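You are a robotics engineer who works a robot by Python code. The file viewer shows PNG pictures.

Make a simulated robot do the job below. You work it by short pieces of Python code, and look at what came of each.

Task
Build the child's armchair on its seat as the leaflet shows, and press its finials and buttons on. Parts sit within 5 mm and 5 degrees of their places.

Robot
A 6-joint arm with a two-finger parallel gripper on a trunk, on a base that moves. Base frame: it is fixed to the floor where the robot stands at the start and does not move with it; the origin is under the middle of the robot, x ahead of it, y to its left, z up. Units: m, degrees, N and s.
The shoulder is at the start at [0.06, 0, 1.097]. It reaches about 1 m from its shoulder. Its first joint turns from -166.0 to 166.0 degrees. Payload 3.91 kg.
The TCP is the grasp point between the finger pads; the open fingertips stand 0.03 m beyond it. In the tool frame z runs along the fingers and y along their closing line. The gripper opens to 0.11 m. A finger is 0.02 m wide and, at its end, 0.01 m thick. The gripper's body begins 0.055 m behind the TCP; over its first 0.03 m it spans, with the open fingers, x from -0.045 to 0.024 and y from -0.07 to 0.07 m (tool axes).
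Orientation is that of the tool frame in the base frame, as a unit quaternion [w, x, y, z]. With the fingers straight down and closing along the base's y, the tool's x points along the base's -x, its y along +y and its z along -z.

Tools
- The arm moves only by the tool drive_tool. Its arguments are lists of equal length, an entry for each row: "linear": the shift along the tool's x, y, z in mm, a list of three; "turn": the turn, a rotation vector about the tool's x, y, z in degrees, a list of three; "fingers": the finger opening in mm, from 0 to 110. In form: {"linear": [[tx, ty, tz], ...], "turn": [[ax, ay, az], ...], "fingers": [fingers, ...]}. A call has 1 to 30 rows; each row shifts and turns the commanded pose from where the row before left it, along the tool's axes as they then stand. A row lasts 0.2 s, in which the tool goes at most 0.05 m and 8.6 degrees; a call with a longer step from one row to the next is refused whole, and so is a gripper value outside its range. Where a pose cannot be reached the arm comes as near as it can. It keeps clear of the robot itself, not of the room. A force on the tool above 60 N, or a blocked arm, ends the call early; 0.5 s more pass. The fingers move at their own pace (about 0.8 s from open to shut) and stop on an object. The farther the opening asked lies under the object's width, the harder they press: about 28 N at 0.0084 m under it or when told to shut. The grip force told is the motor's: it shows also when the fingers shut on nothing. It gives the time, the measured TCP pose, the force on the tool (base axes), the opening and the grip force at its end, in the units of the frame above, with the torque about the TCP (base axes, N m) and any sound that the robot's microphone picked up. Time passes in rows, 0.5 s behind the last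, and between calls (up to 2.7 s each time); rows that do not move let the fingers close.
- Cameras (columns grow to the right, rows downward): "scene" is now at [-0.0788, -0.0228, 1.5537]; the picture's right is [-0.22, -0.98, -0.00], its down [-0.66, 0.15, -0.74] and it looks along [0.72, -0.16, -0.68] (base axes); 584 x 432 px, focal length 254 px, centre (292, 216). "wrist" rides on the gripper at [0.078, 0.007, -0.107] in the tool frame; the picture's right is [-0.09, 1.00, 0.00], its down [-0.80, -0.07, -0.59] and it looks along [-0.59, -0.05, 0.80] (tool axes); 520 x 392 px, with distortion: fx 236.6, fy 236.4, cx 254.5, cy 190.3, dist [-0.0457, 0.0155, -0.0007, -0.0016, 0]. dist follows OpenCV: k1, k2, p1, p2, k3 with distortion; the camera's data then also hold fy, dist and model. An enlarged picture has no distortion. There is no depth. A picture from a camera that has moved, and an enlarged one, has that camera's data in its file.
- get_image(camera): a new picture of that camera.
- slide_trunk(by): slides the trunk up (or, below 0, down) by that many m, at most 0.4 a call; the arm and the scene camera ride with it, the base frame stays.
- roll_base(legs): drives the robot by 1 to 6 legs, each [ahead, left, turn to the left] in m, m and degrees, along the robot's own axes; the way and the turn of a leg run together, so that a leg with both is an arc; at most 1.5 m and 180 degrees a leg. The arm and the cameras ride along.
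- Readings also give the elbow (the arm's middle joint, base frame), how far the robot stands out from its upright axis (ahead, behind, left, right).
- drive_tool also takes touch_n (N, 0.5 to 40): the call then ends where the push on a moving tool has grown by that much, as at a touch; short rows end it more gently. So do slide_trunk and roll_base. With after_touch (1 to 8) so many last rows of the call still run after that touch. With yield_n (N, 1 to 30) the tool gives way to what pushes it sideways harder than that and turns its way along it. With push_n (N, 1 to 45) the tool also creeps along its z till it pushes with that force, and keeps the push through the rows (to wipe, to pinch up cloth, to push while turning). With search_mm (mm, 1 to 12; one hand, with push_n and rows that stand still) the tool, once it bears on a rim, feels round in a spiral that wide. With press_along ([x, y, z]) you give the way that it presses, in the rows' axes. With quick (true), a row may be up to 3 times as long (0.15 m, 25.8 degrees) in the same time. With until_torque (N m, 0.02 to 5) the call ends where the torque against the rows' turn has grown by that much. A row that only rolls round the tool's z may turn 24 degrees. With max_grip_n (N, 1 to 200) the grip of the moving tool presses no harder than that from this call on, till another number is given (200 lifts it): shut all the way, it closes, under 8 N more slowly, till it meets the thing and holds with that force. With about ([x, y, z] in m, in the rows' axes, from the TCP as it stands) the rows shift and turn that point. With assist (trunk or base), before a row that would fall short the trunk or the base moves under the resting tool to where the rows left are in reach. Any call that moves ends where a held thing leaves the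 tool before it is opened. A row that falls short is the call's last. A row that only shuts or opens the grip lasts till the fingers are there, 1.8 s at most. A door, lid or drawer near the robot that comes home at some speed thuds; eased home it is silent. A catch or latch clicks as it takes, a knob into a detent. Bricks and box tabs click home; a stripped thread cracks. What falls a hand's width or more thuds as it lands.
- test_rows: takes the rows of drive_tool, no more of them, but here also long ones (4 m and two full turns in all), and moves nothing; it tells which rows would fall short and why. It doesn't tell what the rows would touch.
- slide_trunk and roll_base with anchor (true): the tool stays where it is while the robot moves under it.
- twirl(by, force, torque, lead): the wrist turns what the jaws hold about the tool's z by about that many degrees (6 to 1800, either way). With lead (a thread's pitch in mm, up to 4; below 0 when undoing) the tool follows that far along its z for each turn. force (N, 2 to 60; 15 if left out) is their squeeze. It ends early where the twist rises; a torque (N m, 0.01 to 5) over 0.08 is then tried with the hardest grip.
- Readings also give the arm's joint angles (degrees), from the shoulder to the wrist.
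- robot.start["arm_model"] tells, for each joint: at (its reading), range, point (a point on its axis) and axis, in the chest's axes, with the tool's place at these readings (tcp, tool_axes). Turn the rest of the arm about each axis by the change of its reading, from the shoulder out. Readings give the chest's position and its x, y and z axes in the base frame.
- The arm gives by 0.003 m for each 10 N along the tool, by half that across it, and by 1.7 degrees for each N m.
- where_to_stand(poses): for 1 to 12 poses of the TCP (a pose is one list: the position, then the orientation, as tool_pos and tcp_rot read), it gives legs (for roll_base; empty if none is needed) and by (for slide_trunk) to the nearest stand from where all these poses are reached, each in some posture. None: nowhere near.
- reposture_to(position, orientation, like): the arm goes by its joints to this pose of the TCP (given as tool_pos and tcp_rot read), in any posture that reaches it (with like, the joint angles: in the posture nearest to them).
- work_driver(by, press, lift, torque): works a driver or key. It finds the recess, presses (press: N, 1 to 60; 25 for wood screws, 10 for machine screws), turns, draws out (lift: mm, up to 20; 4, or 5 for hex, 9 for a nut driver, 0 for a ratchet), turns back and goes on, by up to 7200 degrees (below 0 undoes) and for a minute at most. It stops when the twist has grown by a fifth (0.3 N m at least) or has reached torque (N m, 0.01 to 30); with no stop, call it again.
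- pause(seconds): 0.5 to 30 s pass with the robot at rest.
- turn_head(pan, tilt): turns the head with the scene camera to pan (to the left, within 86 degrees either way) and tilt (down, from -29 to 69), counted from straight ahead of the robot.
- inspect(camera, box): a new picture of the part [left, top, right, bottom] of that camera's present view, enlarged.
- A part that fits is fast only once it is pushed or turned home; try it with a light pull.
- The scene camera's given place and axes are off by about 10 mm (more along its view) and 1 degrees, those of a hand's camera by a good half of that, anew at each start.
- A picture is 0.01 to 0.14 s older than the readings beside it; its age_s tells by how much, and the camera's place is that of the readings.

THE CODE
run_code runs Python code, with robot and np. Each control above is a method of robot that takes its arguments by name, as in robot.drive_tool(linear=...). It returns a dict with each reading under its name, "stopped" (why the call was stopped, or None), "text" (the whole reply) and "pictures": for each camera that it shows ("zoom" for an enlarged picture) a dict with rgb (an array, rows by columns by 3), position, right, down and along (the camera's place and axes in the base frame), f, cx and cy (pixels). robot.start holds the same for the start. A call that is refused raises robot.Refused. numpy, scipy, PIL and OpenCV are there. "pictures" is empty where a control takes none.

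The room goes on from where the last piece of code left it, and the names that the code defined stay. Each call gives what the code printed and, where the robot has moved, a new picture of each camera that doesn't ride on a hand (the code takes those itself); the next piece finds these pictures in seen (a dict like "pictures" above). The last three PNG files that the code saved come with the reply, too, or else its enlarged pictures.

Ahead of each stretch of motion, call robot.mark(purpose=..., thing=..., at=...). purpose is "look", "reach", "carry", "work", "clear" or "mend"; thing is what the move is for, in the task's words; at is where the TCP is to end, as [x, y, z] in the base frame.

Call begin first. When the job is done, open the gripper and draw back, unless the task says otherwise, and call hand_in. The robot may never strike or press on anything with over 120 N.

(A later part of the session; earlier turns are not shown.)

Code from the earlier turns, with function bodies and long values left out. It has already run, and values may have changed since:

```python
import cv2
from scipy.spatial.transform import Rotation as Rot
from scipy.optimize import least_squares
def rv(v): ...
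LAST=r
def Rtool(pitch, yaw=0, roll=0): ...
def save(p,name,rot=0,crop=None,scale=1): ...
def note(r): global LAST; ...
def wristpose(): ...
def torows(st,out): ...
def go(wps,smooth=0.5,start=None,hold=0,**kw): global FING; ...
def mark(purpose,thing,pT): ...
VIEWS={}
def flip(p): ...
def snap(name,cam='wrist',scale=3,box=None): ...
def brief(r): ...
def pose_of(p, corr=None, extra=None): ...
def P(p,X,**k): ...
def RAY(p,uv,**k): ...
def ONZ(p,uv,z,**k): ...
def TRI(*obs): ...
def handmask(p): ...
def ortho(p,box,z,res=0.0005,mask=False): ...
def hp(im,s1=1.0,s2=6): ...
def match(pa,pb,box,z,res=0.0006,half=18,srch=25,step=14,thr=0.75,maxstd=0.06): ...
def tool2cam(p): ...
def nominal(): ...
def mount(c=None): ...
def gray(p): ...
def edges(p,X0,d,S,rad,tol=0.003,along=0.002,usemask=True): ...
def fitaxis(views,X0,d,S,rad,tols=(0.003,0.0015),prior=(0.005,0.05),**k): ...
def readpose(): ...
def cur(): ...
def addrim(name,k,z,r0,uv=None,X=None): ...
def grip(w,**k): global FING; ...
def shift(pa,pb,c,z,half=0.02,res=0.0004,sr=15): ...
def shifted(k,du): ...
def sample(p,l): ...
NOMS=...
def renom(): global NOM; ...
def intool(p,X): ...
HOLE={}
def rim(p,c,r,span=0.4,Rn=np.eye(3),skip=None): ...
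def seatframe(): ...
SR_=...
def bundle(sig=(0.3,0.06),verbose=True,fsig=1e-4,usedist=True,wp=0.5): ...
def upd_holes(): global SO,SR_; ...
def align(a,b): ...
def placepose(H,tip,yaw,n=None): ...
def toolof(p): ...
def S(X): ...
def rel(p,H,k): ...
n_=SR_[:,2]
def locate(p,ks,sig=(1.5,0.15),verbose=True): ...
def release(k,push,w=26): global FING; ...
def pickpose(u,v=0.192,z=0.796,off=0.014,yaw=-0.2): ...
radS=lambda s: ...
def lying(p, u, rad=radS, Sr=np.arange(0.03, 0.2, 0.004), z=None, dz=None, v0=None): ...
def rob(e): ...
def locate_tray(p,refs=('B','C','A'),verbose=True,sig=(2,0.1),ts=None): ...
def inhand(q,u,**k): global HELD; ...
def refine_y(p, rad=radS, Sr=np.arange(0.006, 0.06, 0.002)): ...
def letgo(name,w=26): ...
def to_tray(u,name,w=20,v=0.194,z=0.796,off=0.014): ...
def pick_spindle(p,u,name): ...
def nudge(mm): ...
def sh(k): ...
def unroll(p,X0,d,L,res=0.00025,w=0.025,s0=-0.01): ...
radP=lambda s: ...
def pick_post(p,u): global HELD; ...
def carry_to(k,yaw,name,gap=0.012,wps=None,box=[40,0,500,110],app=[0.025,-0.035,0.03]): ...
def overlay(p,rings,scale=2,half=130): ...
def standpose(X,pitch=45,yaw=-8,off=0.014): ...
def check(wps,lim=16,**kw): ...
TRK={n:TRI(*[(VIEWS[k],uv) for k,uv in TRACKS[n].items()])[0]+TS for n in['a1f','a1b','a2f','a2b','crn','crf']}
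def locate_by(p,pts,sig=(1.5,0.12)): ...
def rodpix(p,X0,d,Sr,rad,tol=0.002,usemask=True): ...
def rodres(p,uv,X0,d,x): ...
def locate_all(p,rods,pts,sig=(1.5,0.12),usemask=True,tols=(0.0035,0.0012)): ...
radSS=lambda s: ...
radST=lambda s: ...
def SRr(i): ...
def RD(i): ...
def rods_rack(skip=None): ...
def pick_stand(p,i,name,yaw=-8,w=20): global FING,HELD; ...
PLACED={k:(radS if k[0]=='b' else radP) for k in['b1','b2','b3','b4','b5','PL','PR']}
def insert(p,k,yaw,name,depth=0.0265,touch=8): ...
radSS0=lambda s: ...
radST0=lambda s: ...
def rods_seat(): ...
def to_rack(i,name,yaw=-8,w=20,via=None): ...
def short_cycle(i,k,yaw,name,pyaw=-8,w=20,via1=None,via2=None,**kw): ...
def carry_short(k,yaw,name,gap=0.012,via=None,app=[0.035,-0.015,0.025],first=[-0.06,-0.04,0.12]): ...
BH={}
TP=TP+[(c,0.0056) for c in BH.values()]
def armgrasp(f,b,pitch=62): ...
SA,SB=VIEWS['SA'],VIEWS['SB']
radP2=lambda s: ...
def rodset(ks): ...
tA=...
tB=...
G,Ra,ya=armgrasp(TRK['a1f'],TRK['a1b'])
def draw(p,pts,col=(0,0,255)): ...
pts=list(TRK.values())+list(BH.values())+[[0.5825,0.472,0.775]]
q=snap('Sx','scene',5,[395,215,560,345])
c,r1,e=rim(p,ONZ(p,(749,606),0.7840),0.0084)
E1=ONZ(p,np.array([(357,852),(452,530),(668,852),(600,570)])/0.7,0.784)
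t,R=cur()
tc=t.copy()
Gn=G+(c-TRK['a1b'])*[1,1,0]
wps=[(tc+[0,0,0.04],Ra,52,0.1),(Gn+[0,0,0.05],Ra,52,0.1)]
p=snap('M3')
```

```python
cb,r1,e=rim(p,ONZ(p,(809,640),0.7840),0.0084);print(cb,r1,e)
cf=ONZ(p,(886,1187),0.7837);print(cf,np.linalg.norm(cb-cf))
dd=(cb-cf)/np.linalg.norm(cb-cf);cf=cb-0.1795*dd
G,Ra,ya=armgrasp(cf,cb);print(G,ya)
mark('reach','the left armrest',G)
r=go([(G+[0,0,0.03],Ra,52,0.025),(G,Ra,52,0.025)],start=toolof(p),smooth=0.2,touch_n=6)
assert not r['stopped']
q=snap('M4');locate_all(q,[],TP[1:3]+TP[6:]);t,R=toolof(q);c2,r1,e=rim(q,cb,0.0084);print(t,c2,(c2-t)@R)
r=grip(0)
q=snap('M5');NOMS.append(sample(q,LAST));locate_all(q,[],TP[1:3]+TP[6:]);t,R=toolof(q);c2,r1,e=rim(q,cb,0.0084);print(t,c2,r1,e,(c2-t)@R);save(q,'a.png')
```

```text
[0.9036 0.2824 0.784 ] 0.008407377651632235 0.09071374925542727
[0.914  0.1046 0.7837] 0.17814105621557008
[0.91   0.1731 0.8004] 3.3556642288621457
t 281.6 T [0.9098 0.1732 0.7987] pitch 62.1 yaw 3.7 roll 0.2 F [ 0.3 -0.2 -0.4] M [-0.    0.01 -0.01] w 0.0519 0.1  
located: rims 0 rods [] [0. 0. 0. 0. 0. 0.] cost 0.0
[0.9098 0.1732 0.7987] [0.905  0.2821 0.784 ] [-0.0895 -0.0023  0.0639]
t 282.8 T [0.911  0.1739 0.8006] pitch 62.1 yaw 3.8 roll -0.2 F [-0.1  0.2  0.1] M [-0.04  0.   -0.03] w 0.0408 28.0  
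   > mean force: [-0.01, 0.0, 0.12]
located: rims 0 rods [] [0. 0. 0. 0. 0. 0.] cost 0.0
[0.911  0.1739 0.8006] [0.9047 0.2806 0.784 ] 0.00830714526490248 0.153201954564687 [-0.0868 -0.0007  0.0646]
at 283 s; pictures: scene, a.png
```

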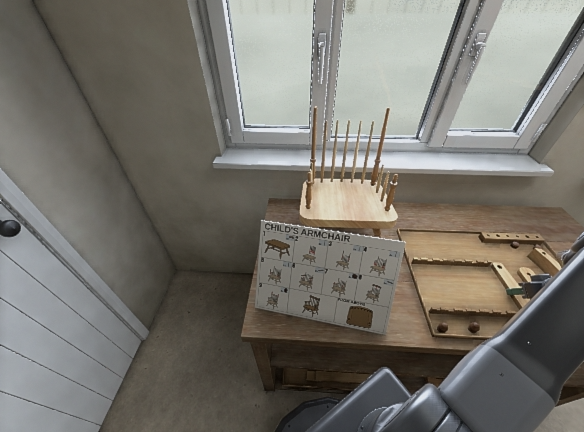

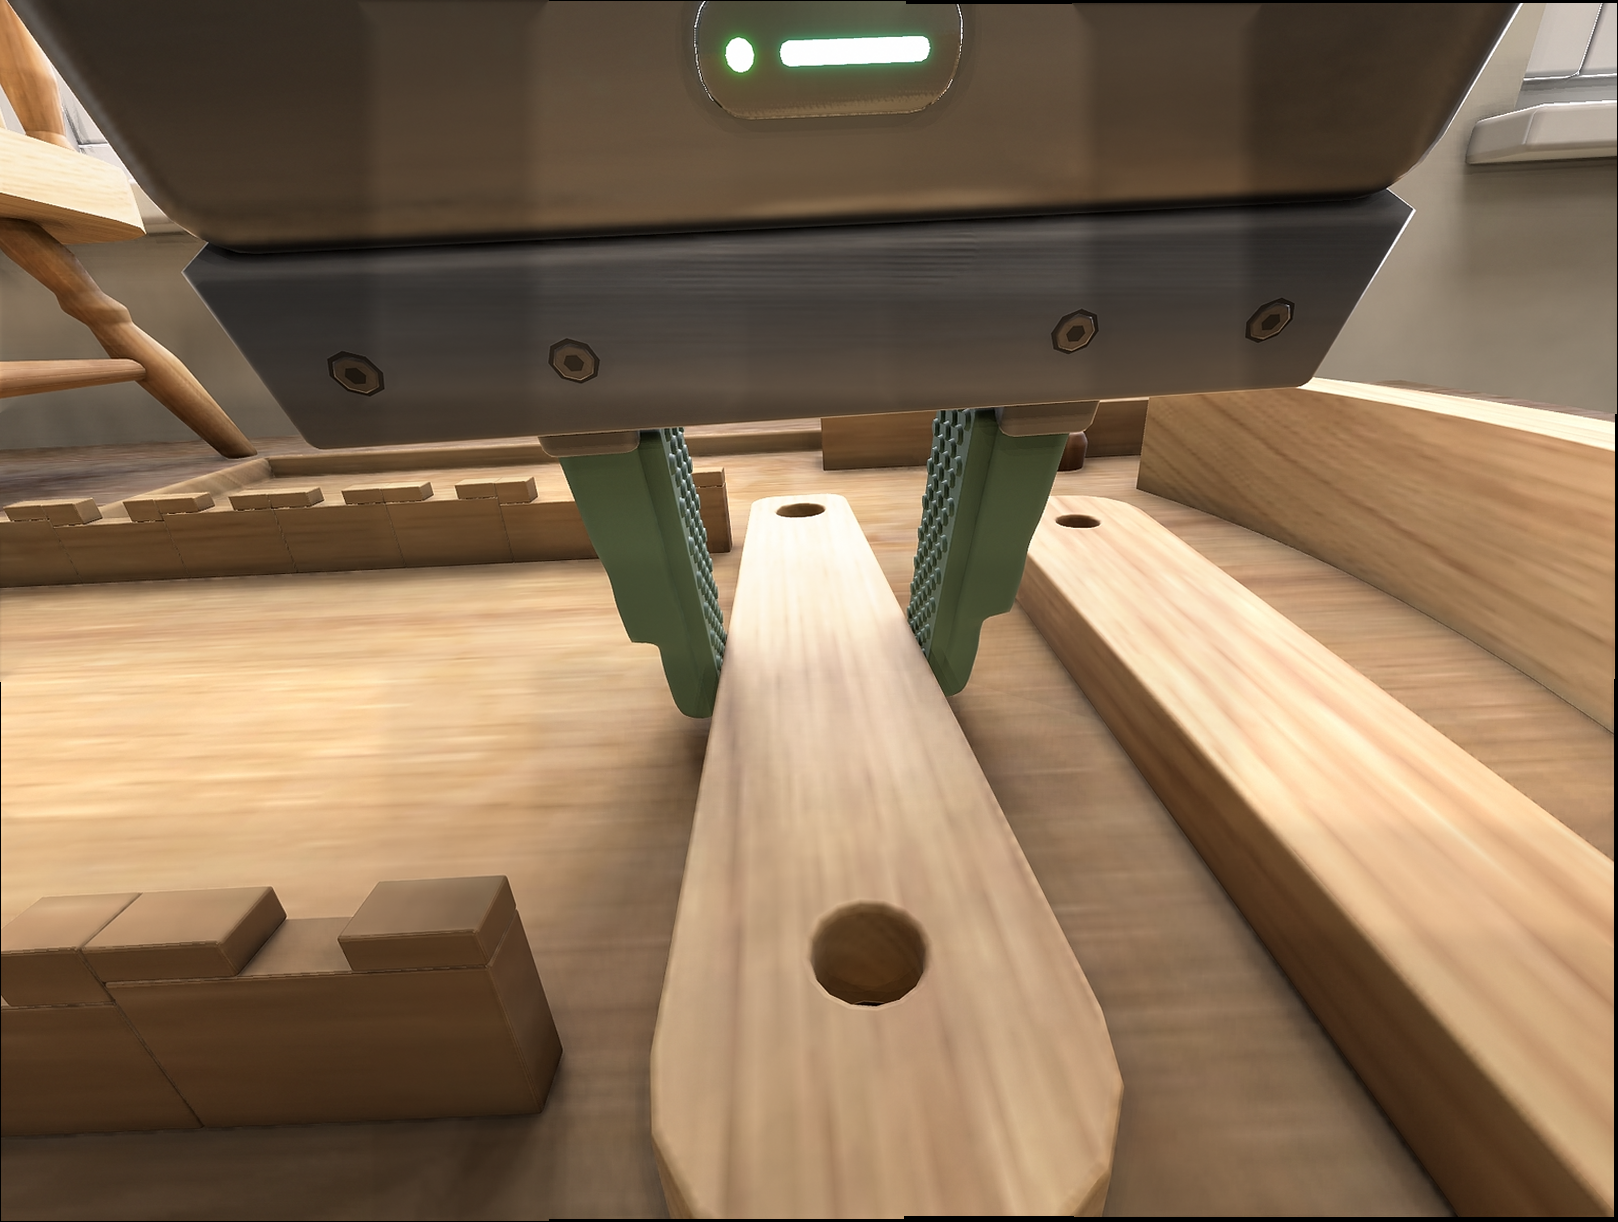

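```python
def frame_n(N,x):
    x=x-N*(x@N);x/=np.linalg.norm(x);return np.stack([x,np.cross(N,x),N],1)
def onplane(p,uv,X,N):
    o,d=RAY(p,uv);return o+d*((X-o)@N)/(d@N)
def arm_inhand(p,Nt,F0=None,B0=None,uv=None,LEN=0.1796):
    t,R=toolof(p);N=R@Nt;o,_=pose_of(p);Rn=frame_n(N,R[:,1])
    if uv is not None: X=t+R@np.array([0,0,0.0186]);F=onplane(p,uv[0],X,N);Bk=onplane(p,uv[1],X,N)
    else: F=t+R@F0;Bk=t+R@B0
    for it in range(3):
        F,rf,ef=rim(p,F,0.0066,span=0.3,Rn=Rn);Bk,rb,eb=rim(p,Bk,0.0084,span=0.5,Rn=Rn)
        k=LEN/np.linalg.norm(F-Bk);F=o+(F-o)*k;Bk=o+(Bk-o)*k
    print('dia',round(rf*2000,2),round(rb*2000,2),'res',round(ef,2),round(eb,2),'px',P(p,F).round(1),P(p,Bk).round(1))
    return dict(F=(F-t)@R,B=(Bk-t)@R,N=Nt)
q=VIEWS['M5'];Rm=Rot.from_matrix([VIEWS['M4']['tool'][1],q['tool'][1],Ra]).mean().as_matrix()
AH=arm_inhand(q,Rm.T@np.array([0,0,1.]),uv=[(869,953),(800,510)]);print(AH)
def armpose(AH,back,front,n=None):
    # tool pose that puts the back hole's top centre at 'back' with the front hole toward 'front'
    n=n_ if n is None else n
    R=frame_n(n,back-front)@frame_n(AH['N'],AH['B']-AH['F']).T;return back-R@AH['B'],R
LEAN={'PL':np.array([-0.9,5.5])/300,'PR':np.array([0.3,4.0])/300}
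def postat(k,h): return HOLE[k]+h*(n_+SR_[:,:2]@LEAN[k])
tp,Rq=armpose(AH,postat('PL',0.302+0.018+0.012),HOLE['SL']+SR_[:,:2]@LEAN['PL']*0.33+0.332*n_);print(tp)
mark('carry','the left armrest',armpose(AH,HOLE['PL']+0.128*n_,HOLE['SL']+0.128*n_)[0])
r=note(robot.slide_trunk(by=0.028));brief(r);print(r['trunk travel left (down, up)'])
t,R=cur()
wps=[(t+[0,0,0.05],R,0,0.15),([0.70,0.24,1.12],Rtool(70,4),0),([0.40,0.33,1.25],Rtool(68,8),0)]
check(wps+[(tp+[0.03,-0.03,0],Rq,0),(tp,Rq,0,0.1)])
```

```text
dia 13.49 16.76 res 0.06 0.13 px [867.6 950.7] [800.2 509.9]
{'F': array([ 0.0698,  0.0004, -0.0174]), 'B': array([-0.0889, -0.0008,  0.0667]), 'N': array([-0.468 ,  0.0004, -0.8837])}
[0.2015 0.4947 1.2964]
t 283.8 T [0.9103 0.1733 0.8277] pitch 62.2 yaw 3.8 roll -0.1 F [ 0.6  0.1 -1.3] M [-0.02  0.02  0.01] w 0.0408 28.5  
[-0.539, 0.001]
BAD rows 27 err 0.0 min [-74  29   0  -7  -9  44 -79] max [ -2  74   0  73  34 100  21] step [ 4  6  0 11  3  6  6] end [-74  67   0  -7  -9 100  21]
at 284 s; pictures: scene
```

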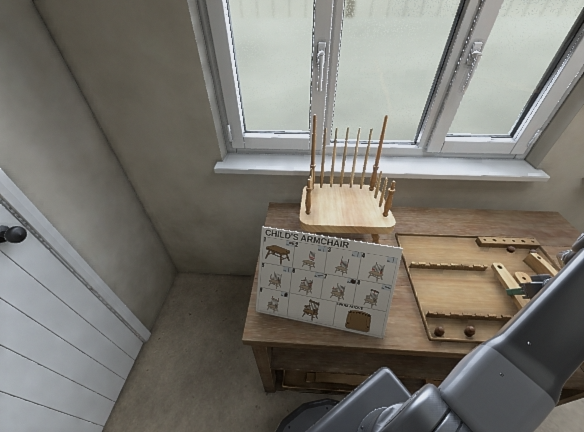

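```python
def armtarget(side,hb,tilt=0,lean=None):
    # back hole on the post, with the armrest's underside hb above the seat there
    Pk,Sk='P'+side,'S'+side;back=postat(Pk,hb+0.009);ax=(HOLE[Pk]-HOLE[Sk]);ax/=np.linalg.norm(ax);w=np.cross(ax,n_)
    Rt=rv(w*tilt);N=Rt@n_;back=back+0.009*N
    return armpose(AH,back,back-0.18*(Rt@ax),N)
tp,Rq=armtarget('L',0.311,4);print(tp)
t,R=cur()
w1=[(t+[0,0,0.05],R,0,0.15),([0.70,0.22,1.12],Rtool(70,3),0),([0.36,0.31,1.245],Rtool(68,4),0)]
assert check(w1+[(tp+[0.02,-0.035,0],Rq,0),(tp,Rq,0,0.1)])
r=go(w1)
p=snap('N');NOMS.append(sample(p,LAST));save(p,'a.png')
```

```text
[0.2013 0.4919 1.2859]
OK rows 27 err 0.0 min [-74  26   0  14 -11  44 -79] max [-2 74  0 78 34 84 24] step [ 5  5  0 10  3  4  6] end [-74  58   0  14 -11  84  23]
t 289.0 T [0.3616 0.3101 1.2477] pitch 68.0 yaw 3.8 roll 0.2 F [-0.3  0.2  0. ] M [-0.01  0.03  0.  ] w 0.0408 28.3
at 289 s; pictures: scene, a.png
```

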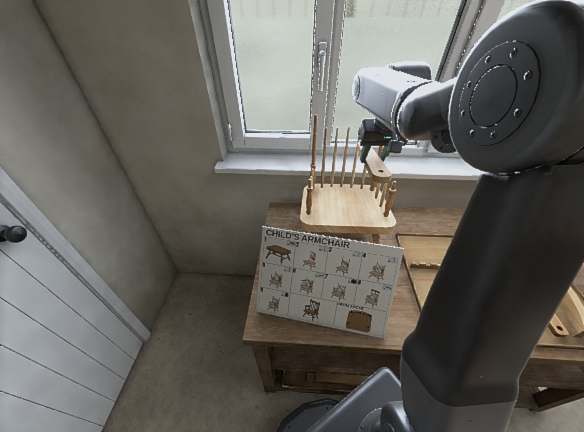

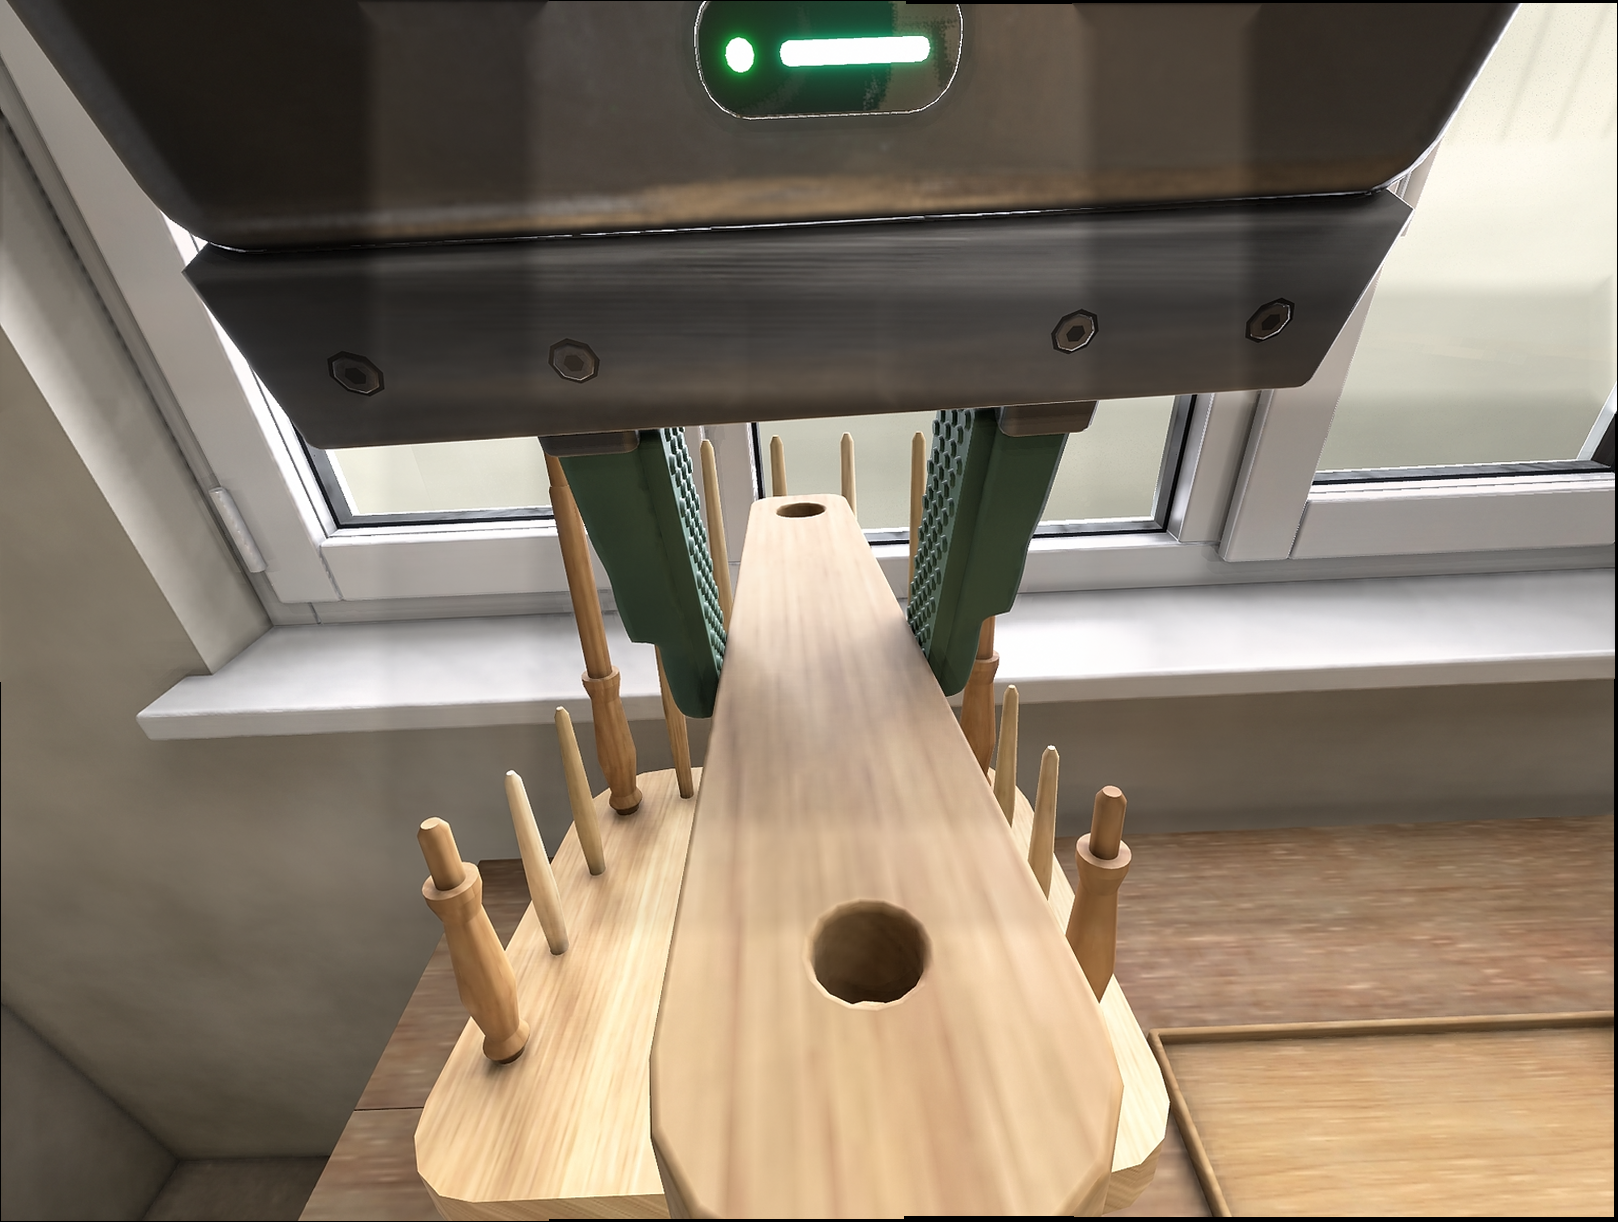

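```python
g=VIEWS['G1']['rgb'][1060:1222,980:1180];a=cv2.resize(g,None,fx=4,fy=4,interpolation=cv2.INTER_CUBIC)
g=VIEWS['C']['rgb'][40:202,0:100];b=cv2.resize(g,None,fx=4,fy=4,interpolation=cv2.INTER_CUBIC)
g=SA['rgb'][155:209,125:180];c=cv2.resize(g,None,fx=12,fy=12,interpolation=cv2.INTER_CUBIC)
save(np.hstack([a,b,c]),'a.png')
N1=VIEWS['N'];AH2=arm_inhand(N1,AH['N'],AH['F'],AH['B']);print(AH2,AH)
locate_all(N1,rodset(['b1','l1','l2','SL','PL']),[],usemask=False)
radPx=lambda s:np.interp(s,[0,0.027,0.0345,0.041,0.072,0.118,0.130,0.1365,0.137,0.2605,0.261,0.33],[0.0079,0.0079,0.0115,0.009,0.0126,0.0095,0.0118,0.0118,0.0077,0.0077,0.006,0.006])
def fitlean(k,views,Sr,l0=None):
    rad=PLACED[k];X0=HOLE[k]-0.013*n_;l=np.array(l0 if l0 is not None else [0,0.01]);r2=lambda s:rad(s+0.013)
    for tol in(0.003,0.0012):
        d=n_+SR_[:,:2]@l;ob=[(v,rodpix(v,X0,d,Sr,r2,tol,usemask=v.get('full',False))) for v in views];ob=[(v,u) for v,u in ob if len(u)>2]
        f=lambda l:np.concatenate([rob(rodres(v,u,X0,n_+SR_[:,:2]@l,v.get('extra',np.zeros(6)))/2e-4) for v,u in ob]+[l/0.03])
        s=least_squares(f,l,x_scale=1e-3);l=s.x
    print(k,'lean mrad',(l*1000).round(1),[len(u) for v,u in ob],'med',np.median(np.abs(s.fun)).round(2));return l
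N1['full']=True
LN={}
for k in['PL','PR']: LN[k]=fitlean(k,[SA,SB,N1],np.r_[np.arange(0.135,0.24,0.005),np.arange(0.255,0.305,0.005)],LEAN[k])
for k in['SL','SR']: LN[k]=fitlean(k,[SA,SB,N1],np.r_[np.arange(0.065,0.1,0.003),np.arange(0.13,0.146,0.002)])
for k in['l1','l2','r1','r2']: LN[k]=fitlean(k,[SA,SB,N1],np.arange(0.06,0.125,0.003))
for k in['b1','b2','b3','b4','b5']: LN[k]=fitlean(k,[SA,SB,N1],np.arange(0.15,0.255,0.004))
```

```text
dia 13.79 17.29 res 0.06 0.13 px [868.1 948.4] [800.2 509.6]
{'F': array([ 0.0696,  0.0003, -0.0172]), 'B': array([-0.0891, -0.0008,  0.0668]), 'N': array([-0.468 ,  0.0004, -0.8837])} {'F': array([ 0.0698,  0.0004, -0.0174]), 'B': array([-0.0889, -0.0008,  0.0667]), 'N': array([-0.468 ,  0.0004, -0.8837])}
located: rims 0 rods [10, 10, 10, 4, 3] [ 0.38 -0.45  0.89  0.04 -0.01 -0.03] cost 1.8
PL lean mrad [-3.5 20.1] [31, 31, 9] med 0.67
PR lean mrad [ 1.1 22.7] [30, 31] med 0.48
SL lean mrad [3.8 6. ] [20, 20, 20] med 0.72
SR lean mrad [-3.3 17.3] [20, 20, 20] med 0.67
l1 lean mrad [-0.8 19.3] [22, 20, 22] med 0.7
l2 lean mrad [-3.3 20.8] [22, 18, 22] med 0.33
r1 lean mrad [-2.7 12.3] [22, 17, 21] med 0.43
r2 lean mrad [-2.2 17.8] [17, 21, 22] med 0.61
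b1 lean mrad [ 0.2 11.5] [23, 16] med 0.41
b2 lean mrad [ 1.  22.2] [27, 20] med 0.4
b3 lean mrad [-0.3 10.3] [27, 24, 18] med 0.69
b4 lean mrad [ 4.  13.8] [27, 27, 24] med 0.7
b5 lean mrad [ 2.2 13.8] [21, 19] med 0.63
at 289 s; pictures: a.png
```

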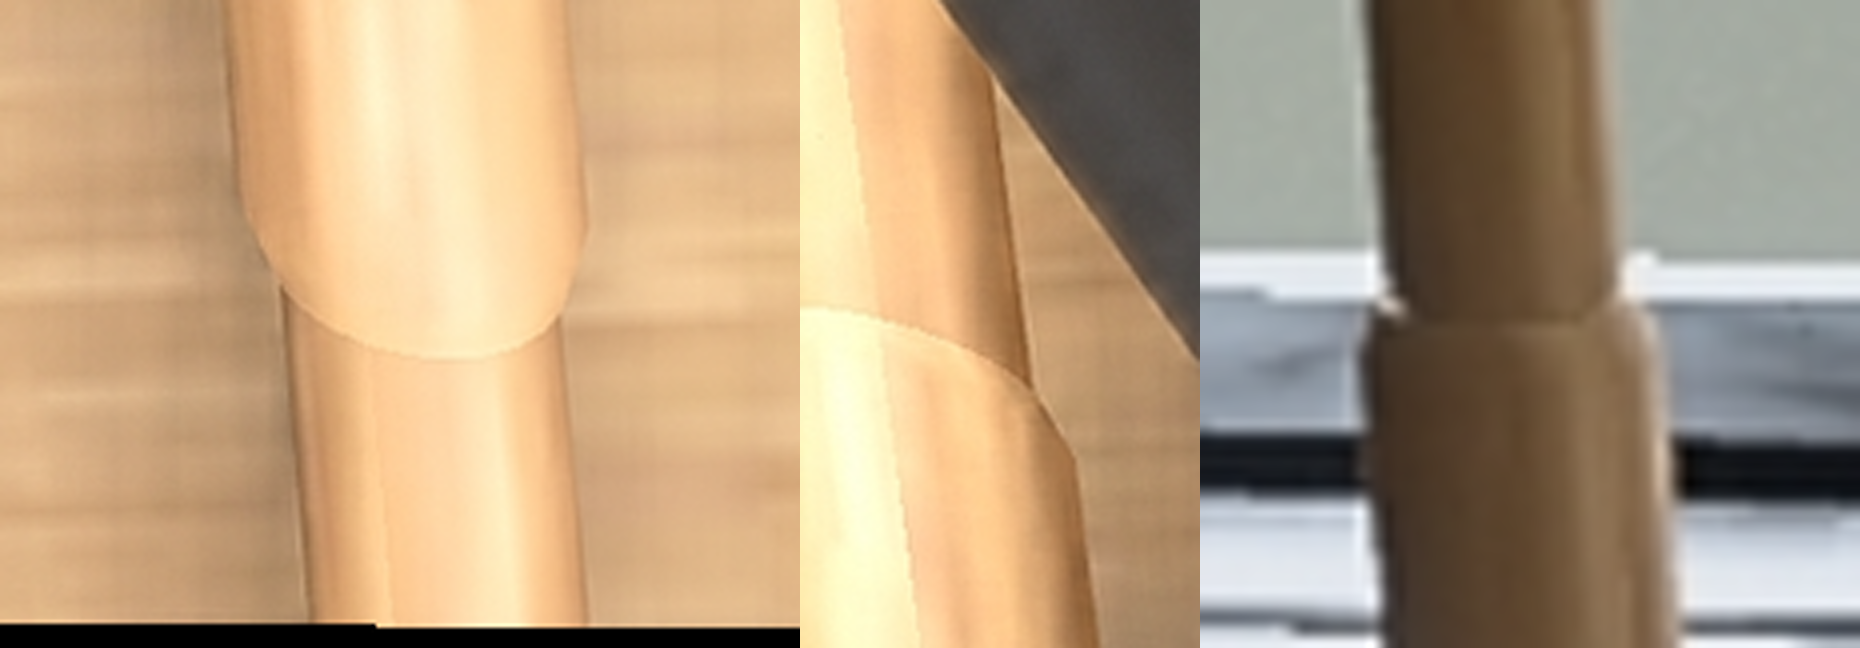

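```python
def postat(k,h): return HOLE[k]+h*n_+(h+0.013)*SR_[:,:2]@LN[k]
def rods_lean(ks,hi=True):
    out=[]
    for k in ks:
        d=n_+SR_[:,:2]@LN[k];X0=HOLE[k]-0.013*n_-0.013*d
        Sr={'b':np.arange(0.034,0.265 if hi else 0.1,0.007),'P':np.r_[np.arange(0.046,0.112,0.006),np.arange(0.165,0.25,0.007)] if hi else np.arange(0.046,0.112,0.006),'S':np.arange(0.046,0.11,0.005)}.get(k[0],np.arange(0.034,0.125,0.006))
        out.append((X0,d,Sr,PLACED[k]))
    return out
def armtarget(side,hb,tilt=0):
    Pk,Sk='P'+side,'S'+side;back=postat(Pk,hb+0.009);fr=postat(Sk,0.13)+(hb+0.009-0.13)*(n_+SR_[:,:2]@LN[Pk]);ax=back-fr;ax-=n_*(ax@n_);ax/=np.linalg.norm(ax);w=np.cross(ax,n_)
    Rt=rv(w*tilt);N=Rt@n_;back=back+0.009*N
    return armpose(AH,back,back-0.18*(Rt@ax),N)
def armrel(p,side):
    t,R=toolof(p);N=R@AH['N'];b=t+R@AH['B']-0.009*N;f=t+R@AH['F']-0.009*N;hb=S(b)[2]/1000;hf=S(f)[2]/1000
    print('underside h back %.1f front %.1f'%(hb*1000-9,hf*1000-9),'back hole-post',(S(b)-S(postat('P'+side,hb)))[:2].round(1),'front hole-stump',(S(f)-S(postat('S'+side,0.135)))[:2].round(1),'tilt',np.degrees((N@SR_)[:2]).round(1))
AH={k:(AH[k]+AH2[k])/2 for k in AH}
tp,Rq=armtarget('L',0.311,4)
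wps=[(tp+[0.025,-0.04,0.002],Rq,0),(tp,Rq,0,0.1)]
assert check(wps);r=go(wps,start=toolof(N1))
p=snap('O');NOMS.append(sample(p,LAST));locate_all(p,rods_lean(['b1','b2','b3','b4','b5','PR']),[]);armrel(p,'L');save(p,'a.png')
q=snap('SO','scene',6,[285,85,380,160]);save(q,'b.png')
```

```text
OK rows 10 err 0.0 min [-74  27   0  15 -11  61   5] max [-62  57   0  69  -2  84  23] step [2 5 0 9 2 4 4] end [-74  57   0  15 -11  84  23]
t 291.3 T [0.202  0.4917 1.286 ] pitch 63.7 yaw -4.0 roll -0.5 F [ 0.7 -0.2 -1.1] M [-0.    0.01  0.  ] w 0.0408 28.2  
located: rims 0 rods [26, 29, 28, 33, 33, 22] [ 0.33  0.08 -0.29  0.04  0.01  0.04] cost 5.5
underside h back 311.8 front 298.4 back hole-post [ 0.4 -1.1] front hole-stump [0.1 5. ] tilt [-0.4 -4.3]
at 291 s; pictures: scene, a.png, b.png
```

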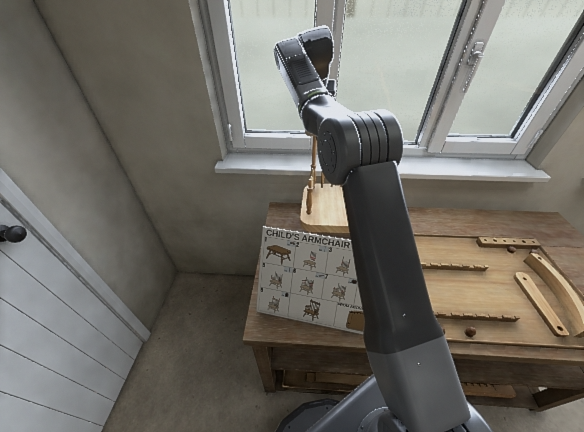

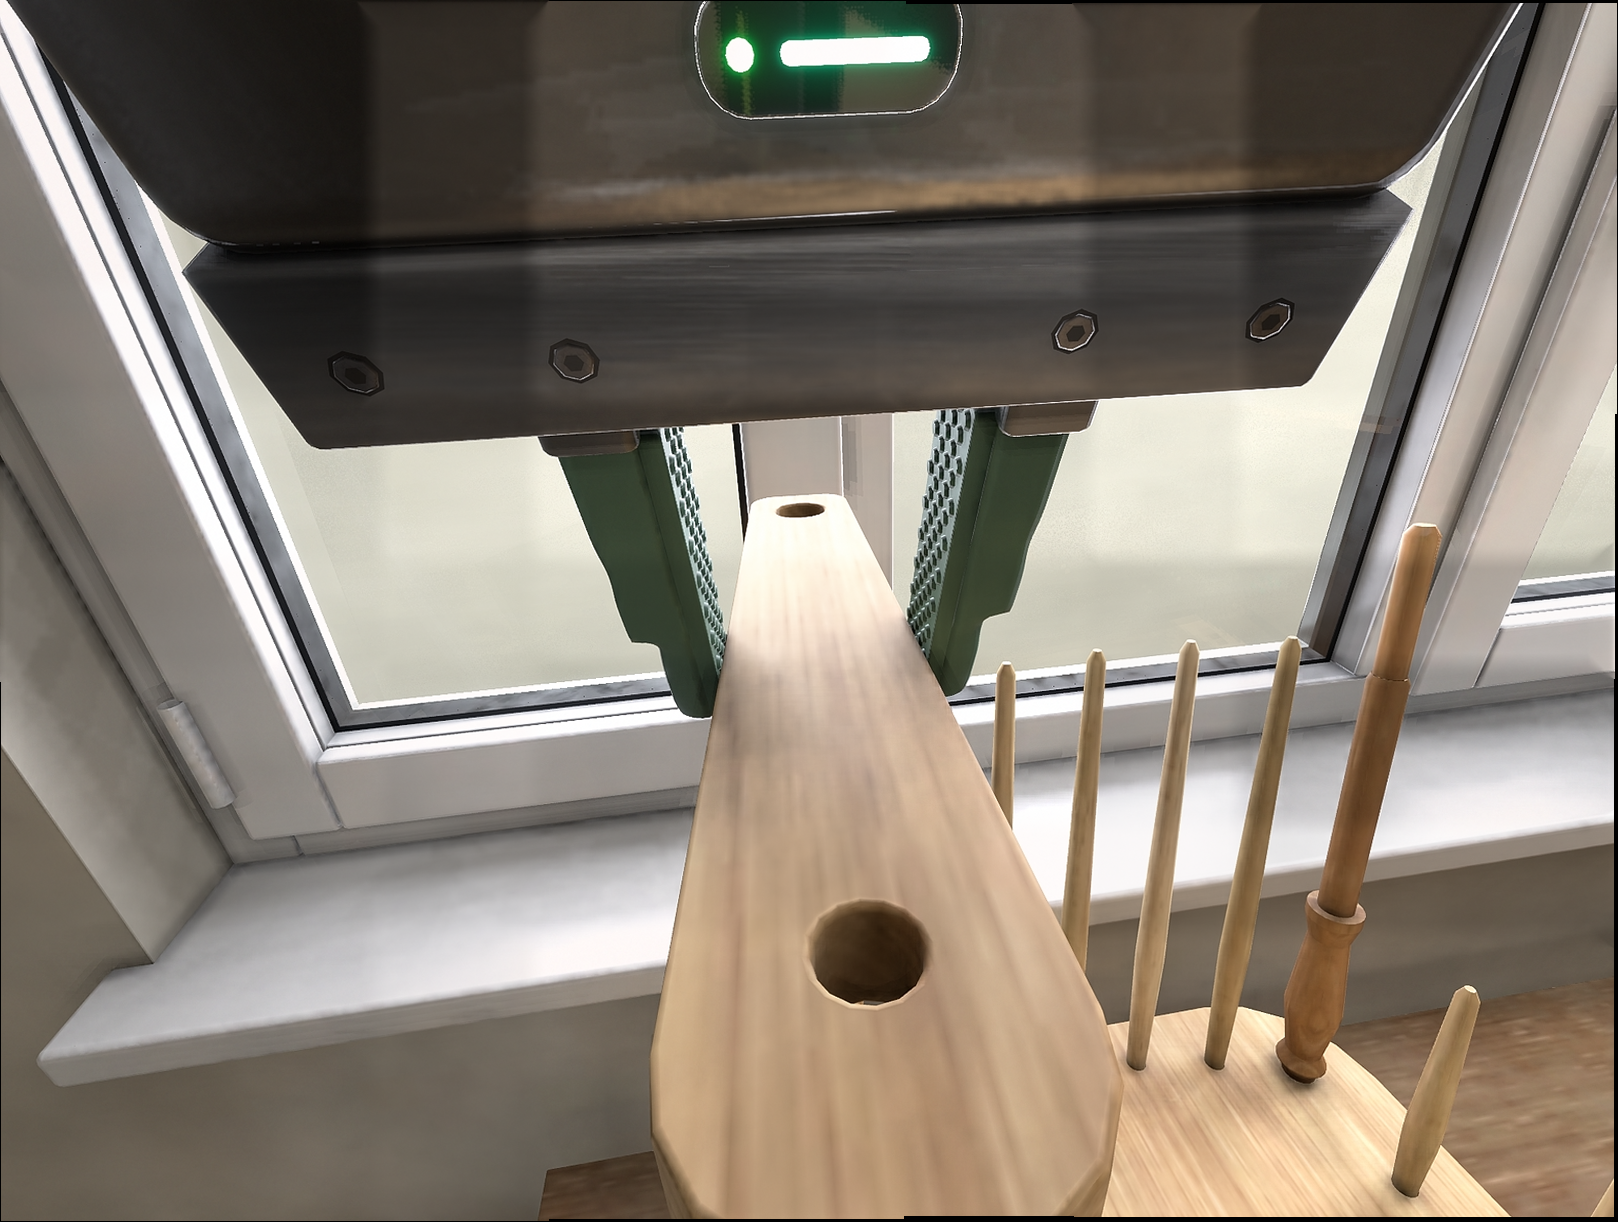

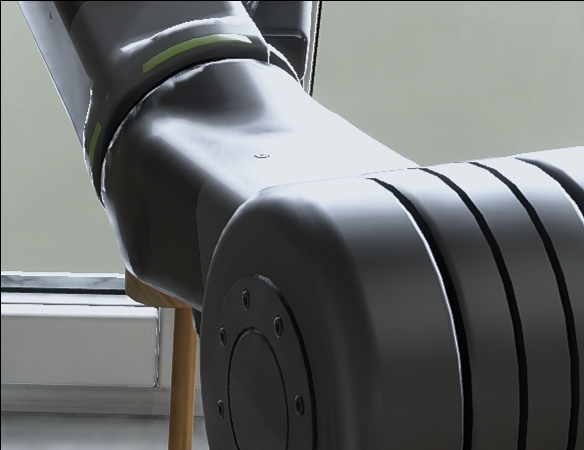

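```python
O1=VIEWS['O'];O1['full']=True
for it in range(2):
    LN['PR']=fitlean('PR',[SA,SB,O1],np.r_[np.arange(0.135,0.24,0.005),np.arange(0.255,0.305,0.005)],LN['PR'])
    for k in['b2','b3','b4','b5']: LN[k]=fitlean(k,[SA,SB,N1,O1],np.arange(0.1,0.255,0.004),LN[k])
    locate_all(O1,rods_lean(['b1','b2','b3','b4','b5','PR']),[])
armrel(O1,'L')
wps=[(*armtarget('L',0.303,4),0,0.025),(*armtarget('L',0.28,2.5),0,0.025),(*armtarget('L',0.245,0),0,0.025)]
assert check(wps,start=toolof(O1));mark('work','the left armrest',armtarget('L',0.11)[0])
r=go(wps,start=toolof(O1),smooth=0.2,touch_n=3)
p=snap('O2');locate_all(p,rods_lean(['b1','b2','b3','b4','b5','PR']),[]);armrel(p,'L')
z=snap('Oz','wrist',6,[220,190,300,260]);save(z,'a.png',scale=2)
```

```text
PR lean mrad [ 1.4 23.9] [30, 31, 30] med 0.48
b2 lean mrad [ 1.  17.5] [39, 34, 25] med 0.78
b3 lean mrad [-0.4  9.8] [39, 37, 30, 38] med 0.71
b4 lean mrad [ 3.6 16.8] [39, 37, 31, 39] med 0.84
b5 lean mrad [ 2.2 13.2] [33, 30, 3, 39] med 0.63
located: rims 0 rods [26, 27, 28, 33, 33, 23] [ 0.31  0.08 -0.31  0.04  0.01  0.05] cost 4.5
PR lean mrad [ 1.4 24.1] [30, 31, 30] med 0.5
b2 lean mrad [ 1.2 16.1] [39, 34, 27] med 0.84
b3 lean mrad [-0.4 10. ] [39, 37, 28, 38] med 0.67
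b4 lean mrad [ 3.5 17.1] [39, 34, 29, 39] med 0.75
b5 lean mrad [ 2.3 13.6] [32, 30, 3, 39] med 0.6
located: rims 0 rods [25, 26, 30, 33, 33, 23] [ 0.31  0.07 -0.29  0.04  0.    0.05] cost 4.6
underside h back 311.8 front 298.4 back hole-post [ 0.3 -1.1] front hole-stump [0. 5.] tilt [-0.4 -4.3]
OK rows 15 err 0.0 min [-74  56   0  17 -11  79  23] max [-74  57   0  24  -9  82  24] step [0 0 0 1 0 0 0] end [-74  57   0  24  -9  79  24]
t 294.3 T [0.2001 0.487  1.226 ] pitch 68.0 yaw -4.0 roll -0.5 F [-0.3 -0.1 -2. ] M [-0.01 -0.   -0.05] w 0.0408 28.4  
located: rims 0 rods [21, 20, 33, 33, 33, 24] [ 1.22 -0.21  0.35  0.04  0.    0.01] cost 4.5
underside h back 243.3 front 243.3 back hole-post [-0.8  0.7] front hole-stump [-0.9  4.9] tilt [-0.2  0. ]
at 294 s; pictures: scene, a.png
```

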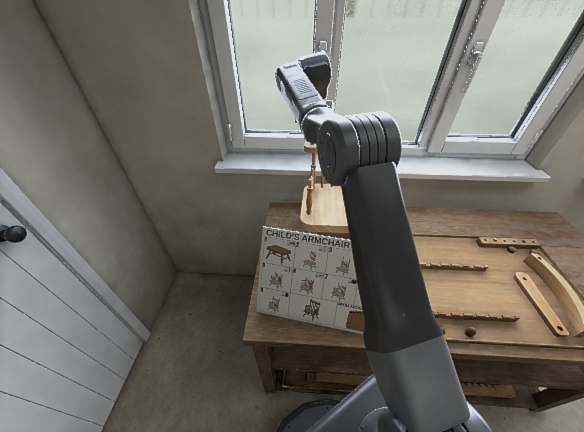

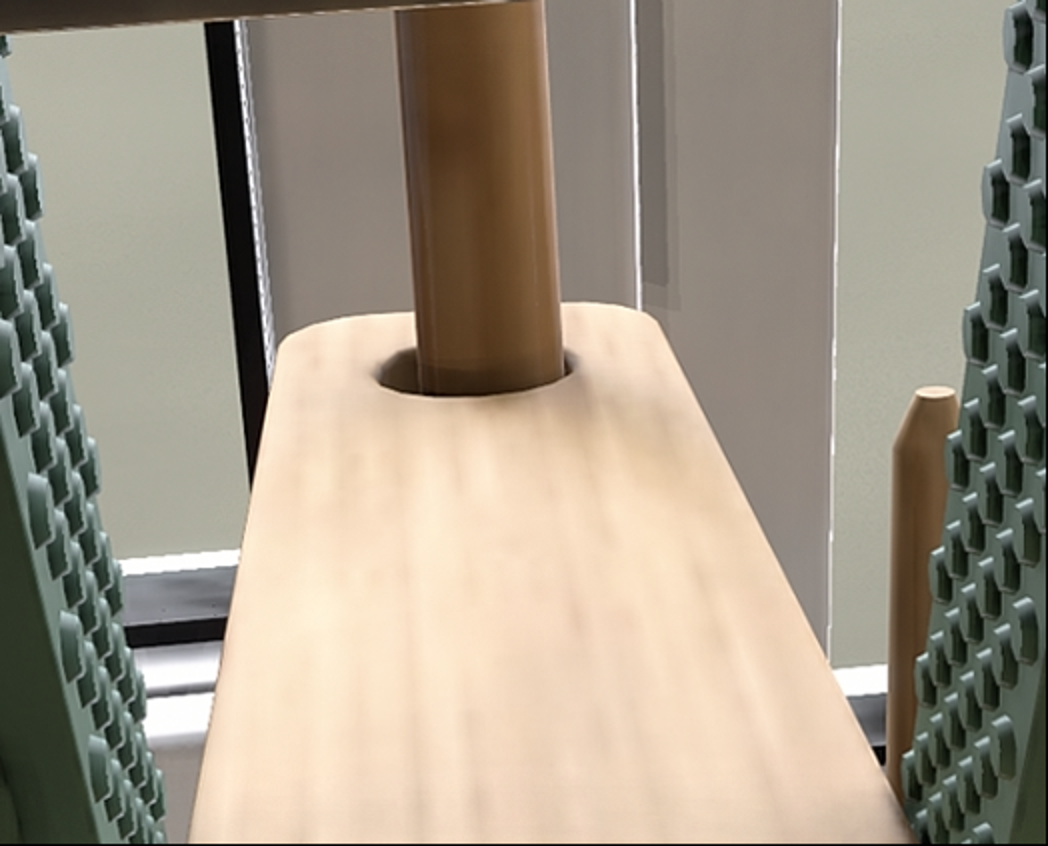

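```python
LN['PL']=LN['PL']+[0.0012,0]
wps=[(*armtarget('L',0.239),0,0.015),(*armtarget('L',0.149),0,0.025)]
r=go(wps,start=toolof(p),smooth=0.2,touch_n=3)
p=snap('O3');locate_all(p,rods_lean(['b1','b2','b3','b4','b5','PR','r1','r2']),[]);armrel(p,'L');save(p,'b.png')
z=snap('Oz','wrist',6,[220,190,300,260]);save(z,'a.png')
```

```text
t 298.8 T [0.2017 0.4746 1.1328] pitch 68.1 yaw -4.5 roll -0.1 F [ 0.  -0.4 -0.7] M [-0.04 -0.05  0.03] w 0.0408 28.0  
located: rims 0 rods [11, 9, 25, 26, 26, 24, 16] [-0.29 -0.23  0.51  0.03 -0.05  0.01] cost 2.8
underside h back 149.1 front 149.5 back hole-post [-0.4  0. ] front hole-stump [-1.5  2.4] tilt [0.3 0.1]
at 299 s; pictures: scene, b.png, a.png
```

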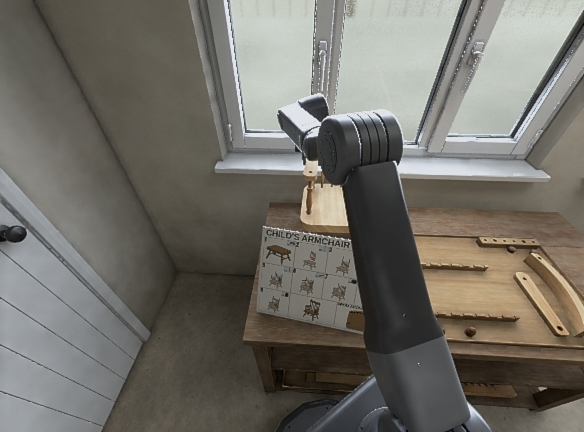

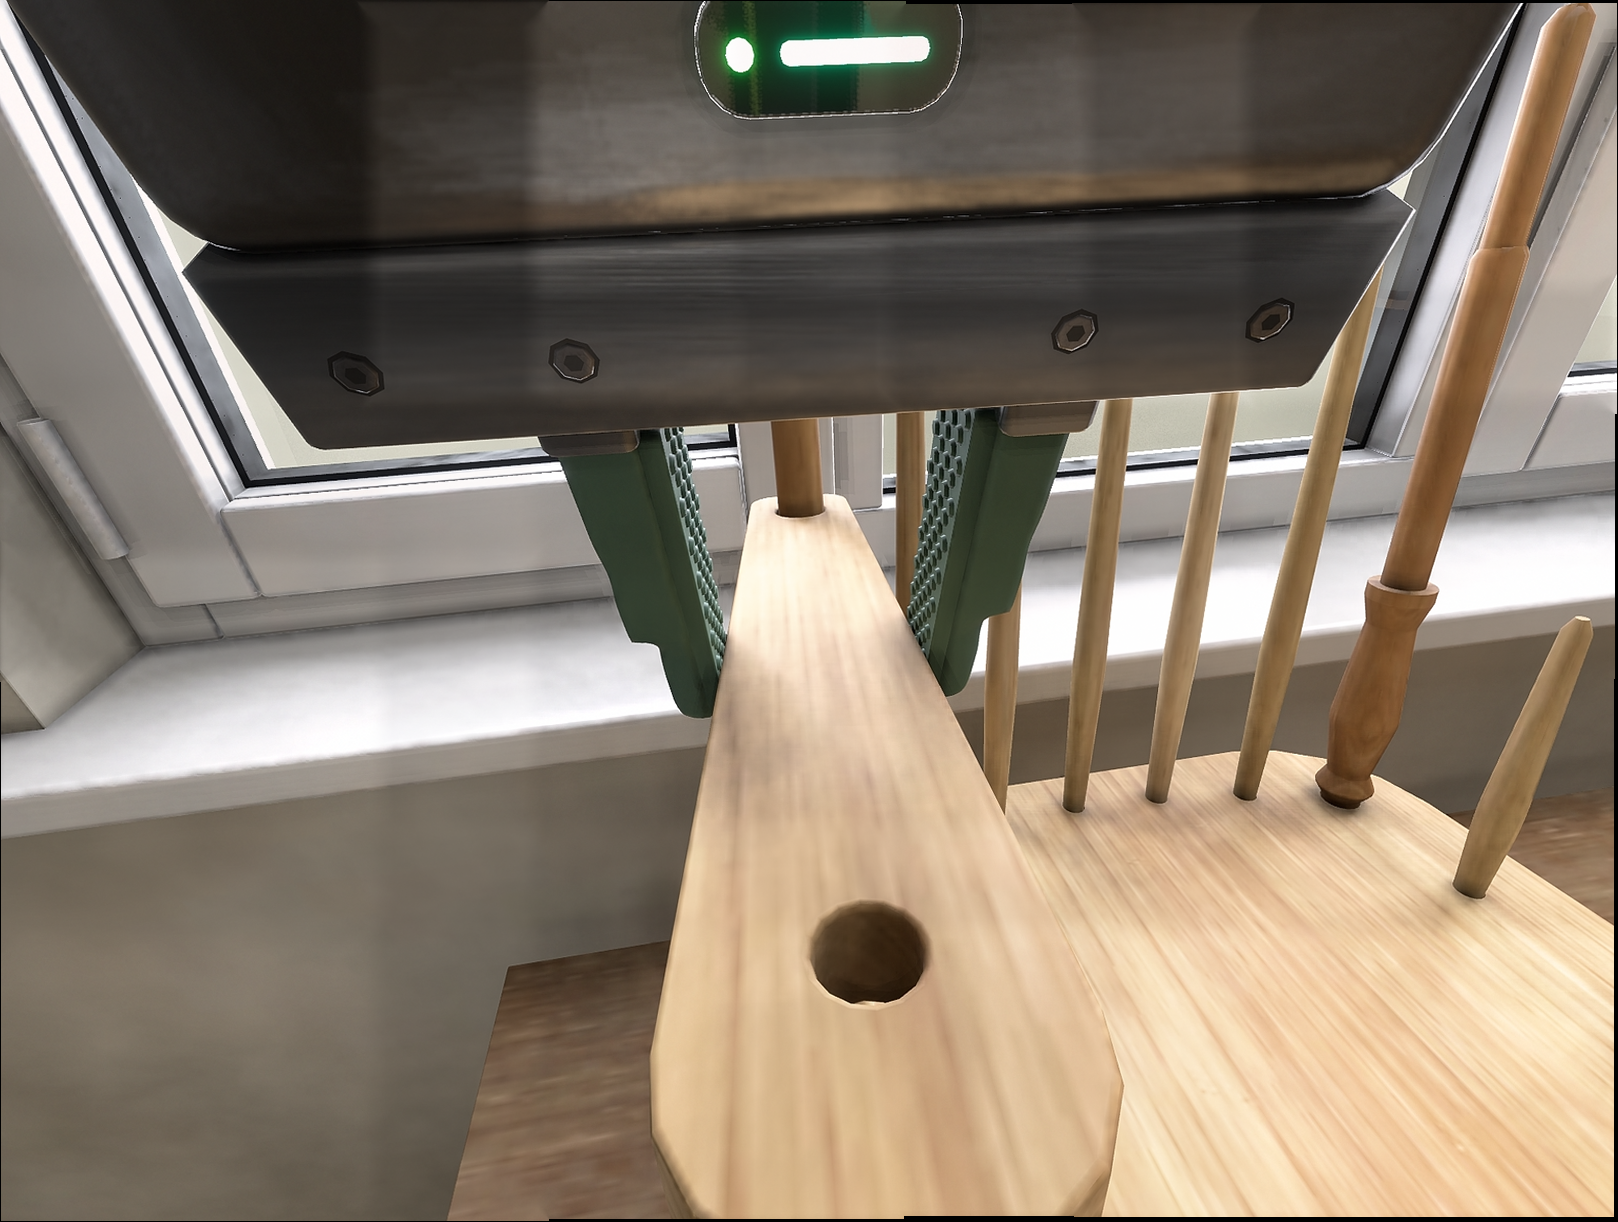

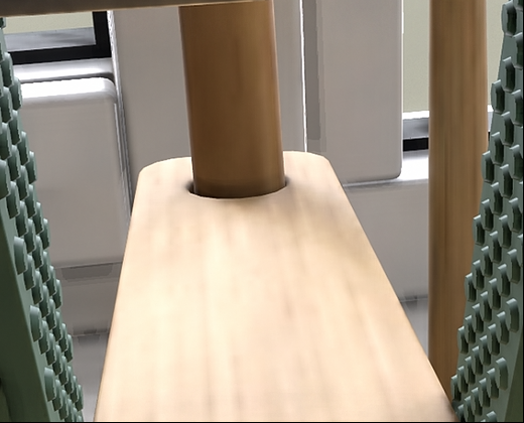

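```python
def sft(pose,dv): return pose[0]+dv*SR_[:,1],pose[1]
wps=[(*sft(armtarget('L',0.143),-0.0009),0,0.015),(*sft(armtarget('L',0.103),-0.0004),0,0.015)]
r=go(wps,start=toolof(p),smooth=0.2,touch_n=7)
p=snap('O4');locate_all(p,rods_lean(['b1','b2','b3','b4','b5','PR','r1','r2']),[]);armrel(p,'L');save(p,'b.png',scale=0.7)
q=snap('SO','scene',6,[285,150,380,222]);save(q,'a.png',scale=2)
```

```text
t 302.7 T [0.2014 0.4687 1.0954] pitch 68.1 yaw -4.0 roll -0.2 F [ 1.  -0.1 -0.3] M [-0.04  0.01  0.02] w 0.0408 28.1 STOP: stopped in row 17: the force on the tool changed by as much as was asked; the commanded pose now lies on the row's line, as far along as the tool got
   > stopped in row 17: the force on the tool changed by as much as was asked; the commanded pose now lies on the row's line, as far along as the tool got
located: rims 0 rods [6, 5, 20, 20, 21, 22, 12] [ 0.29 -0.23  0.4   0.05 -0.03  0.05] cost 3.4
underside h back 111.4 front 111.8 back hole-post [-1.2 -1.4] front hole-stump [-0.4  0.1] tilt [0.1 0.1]
at 303 s; pictures: scene, b.png, a.png
```

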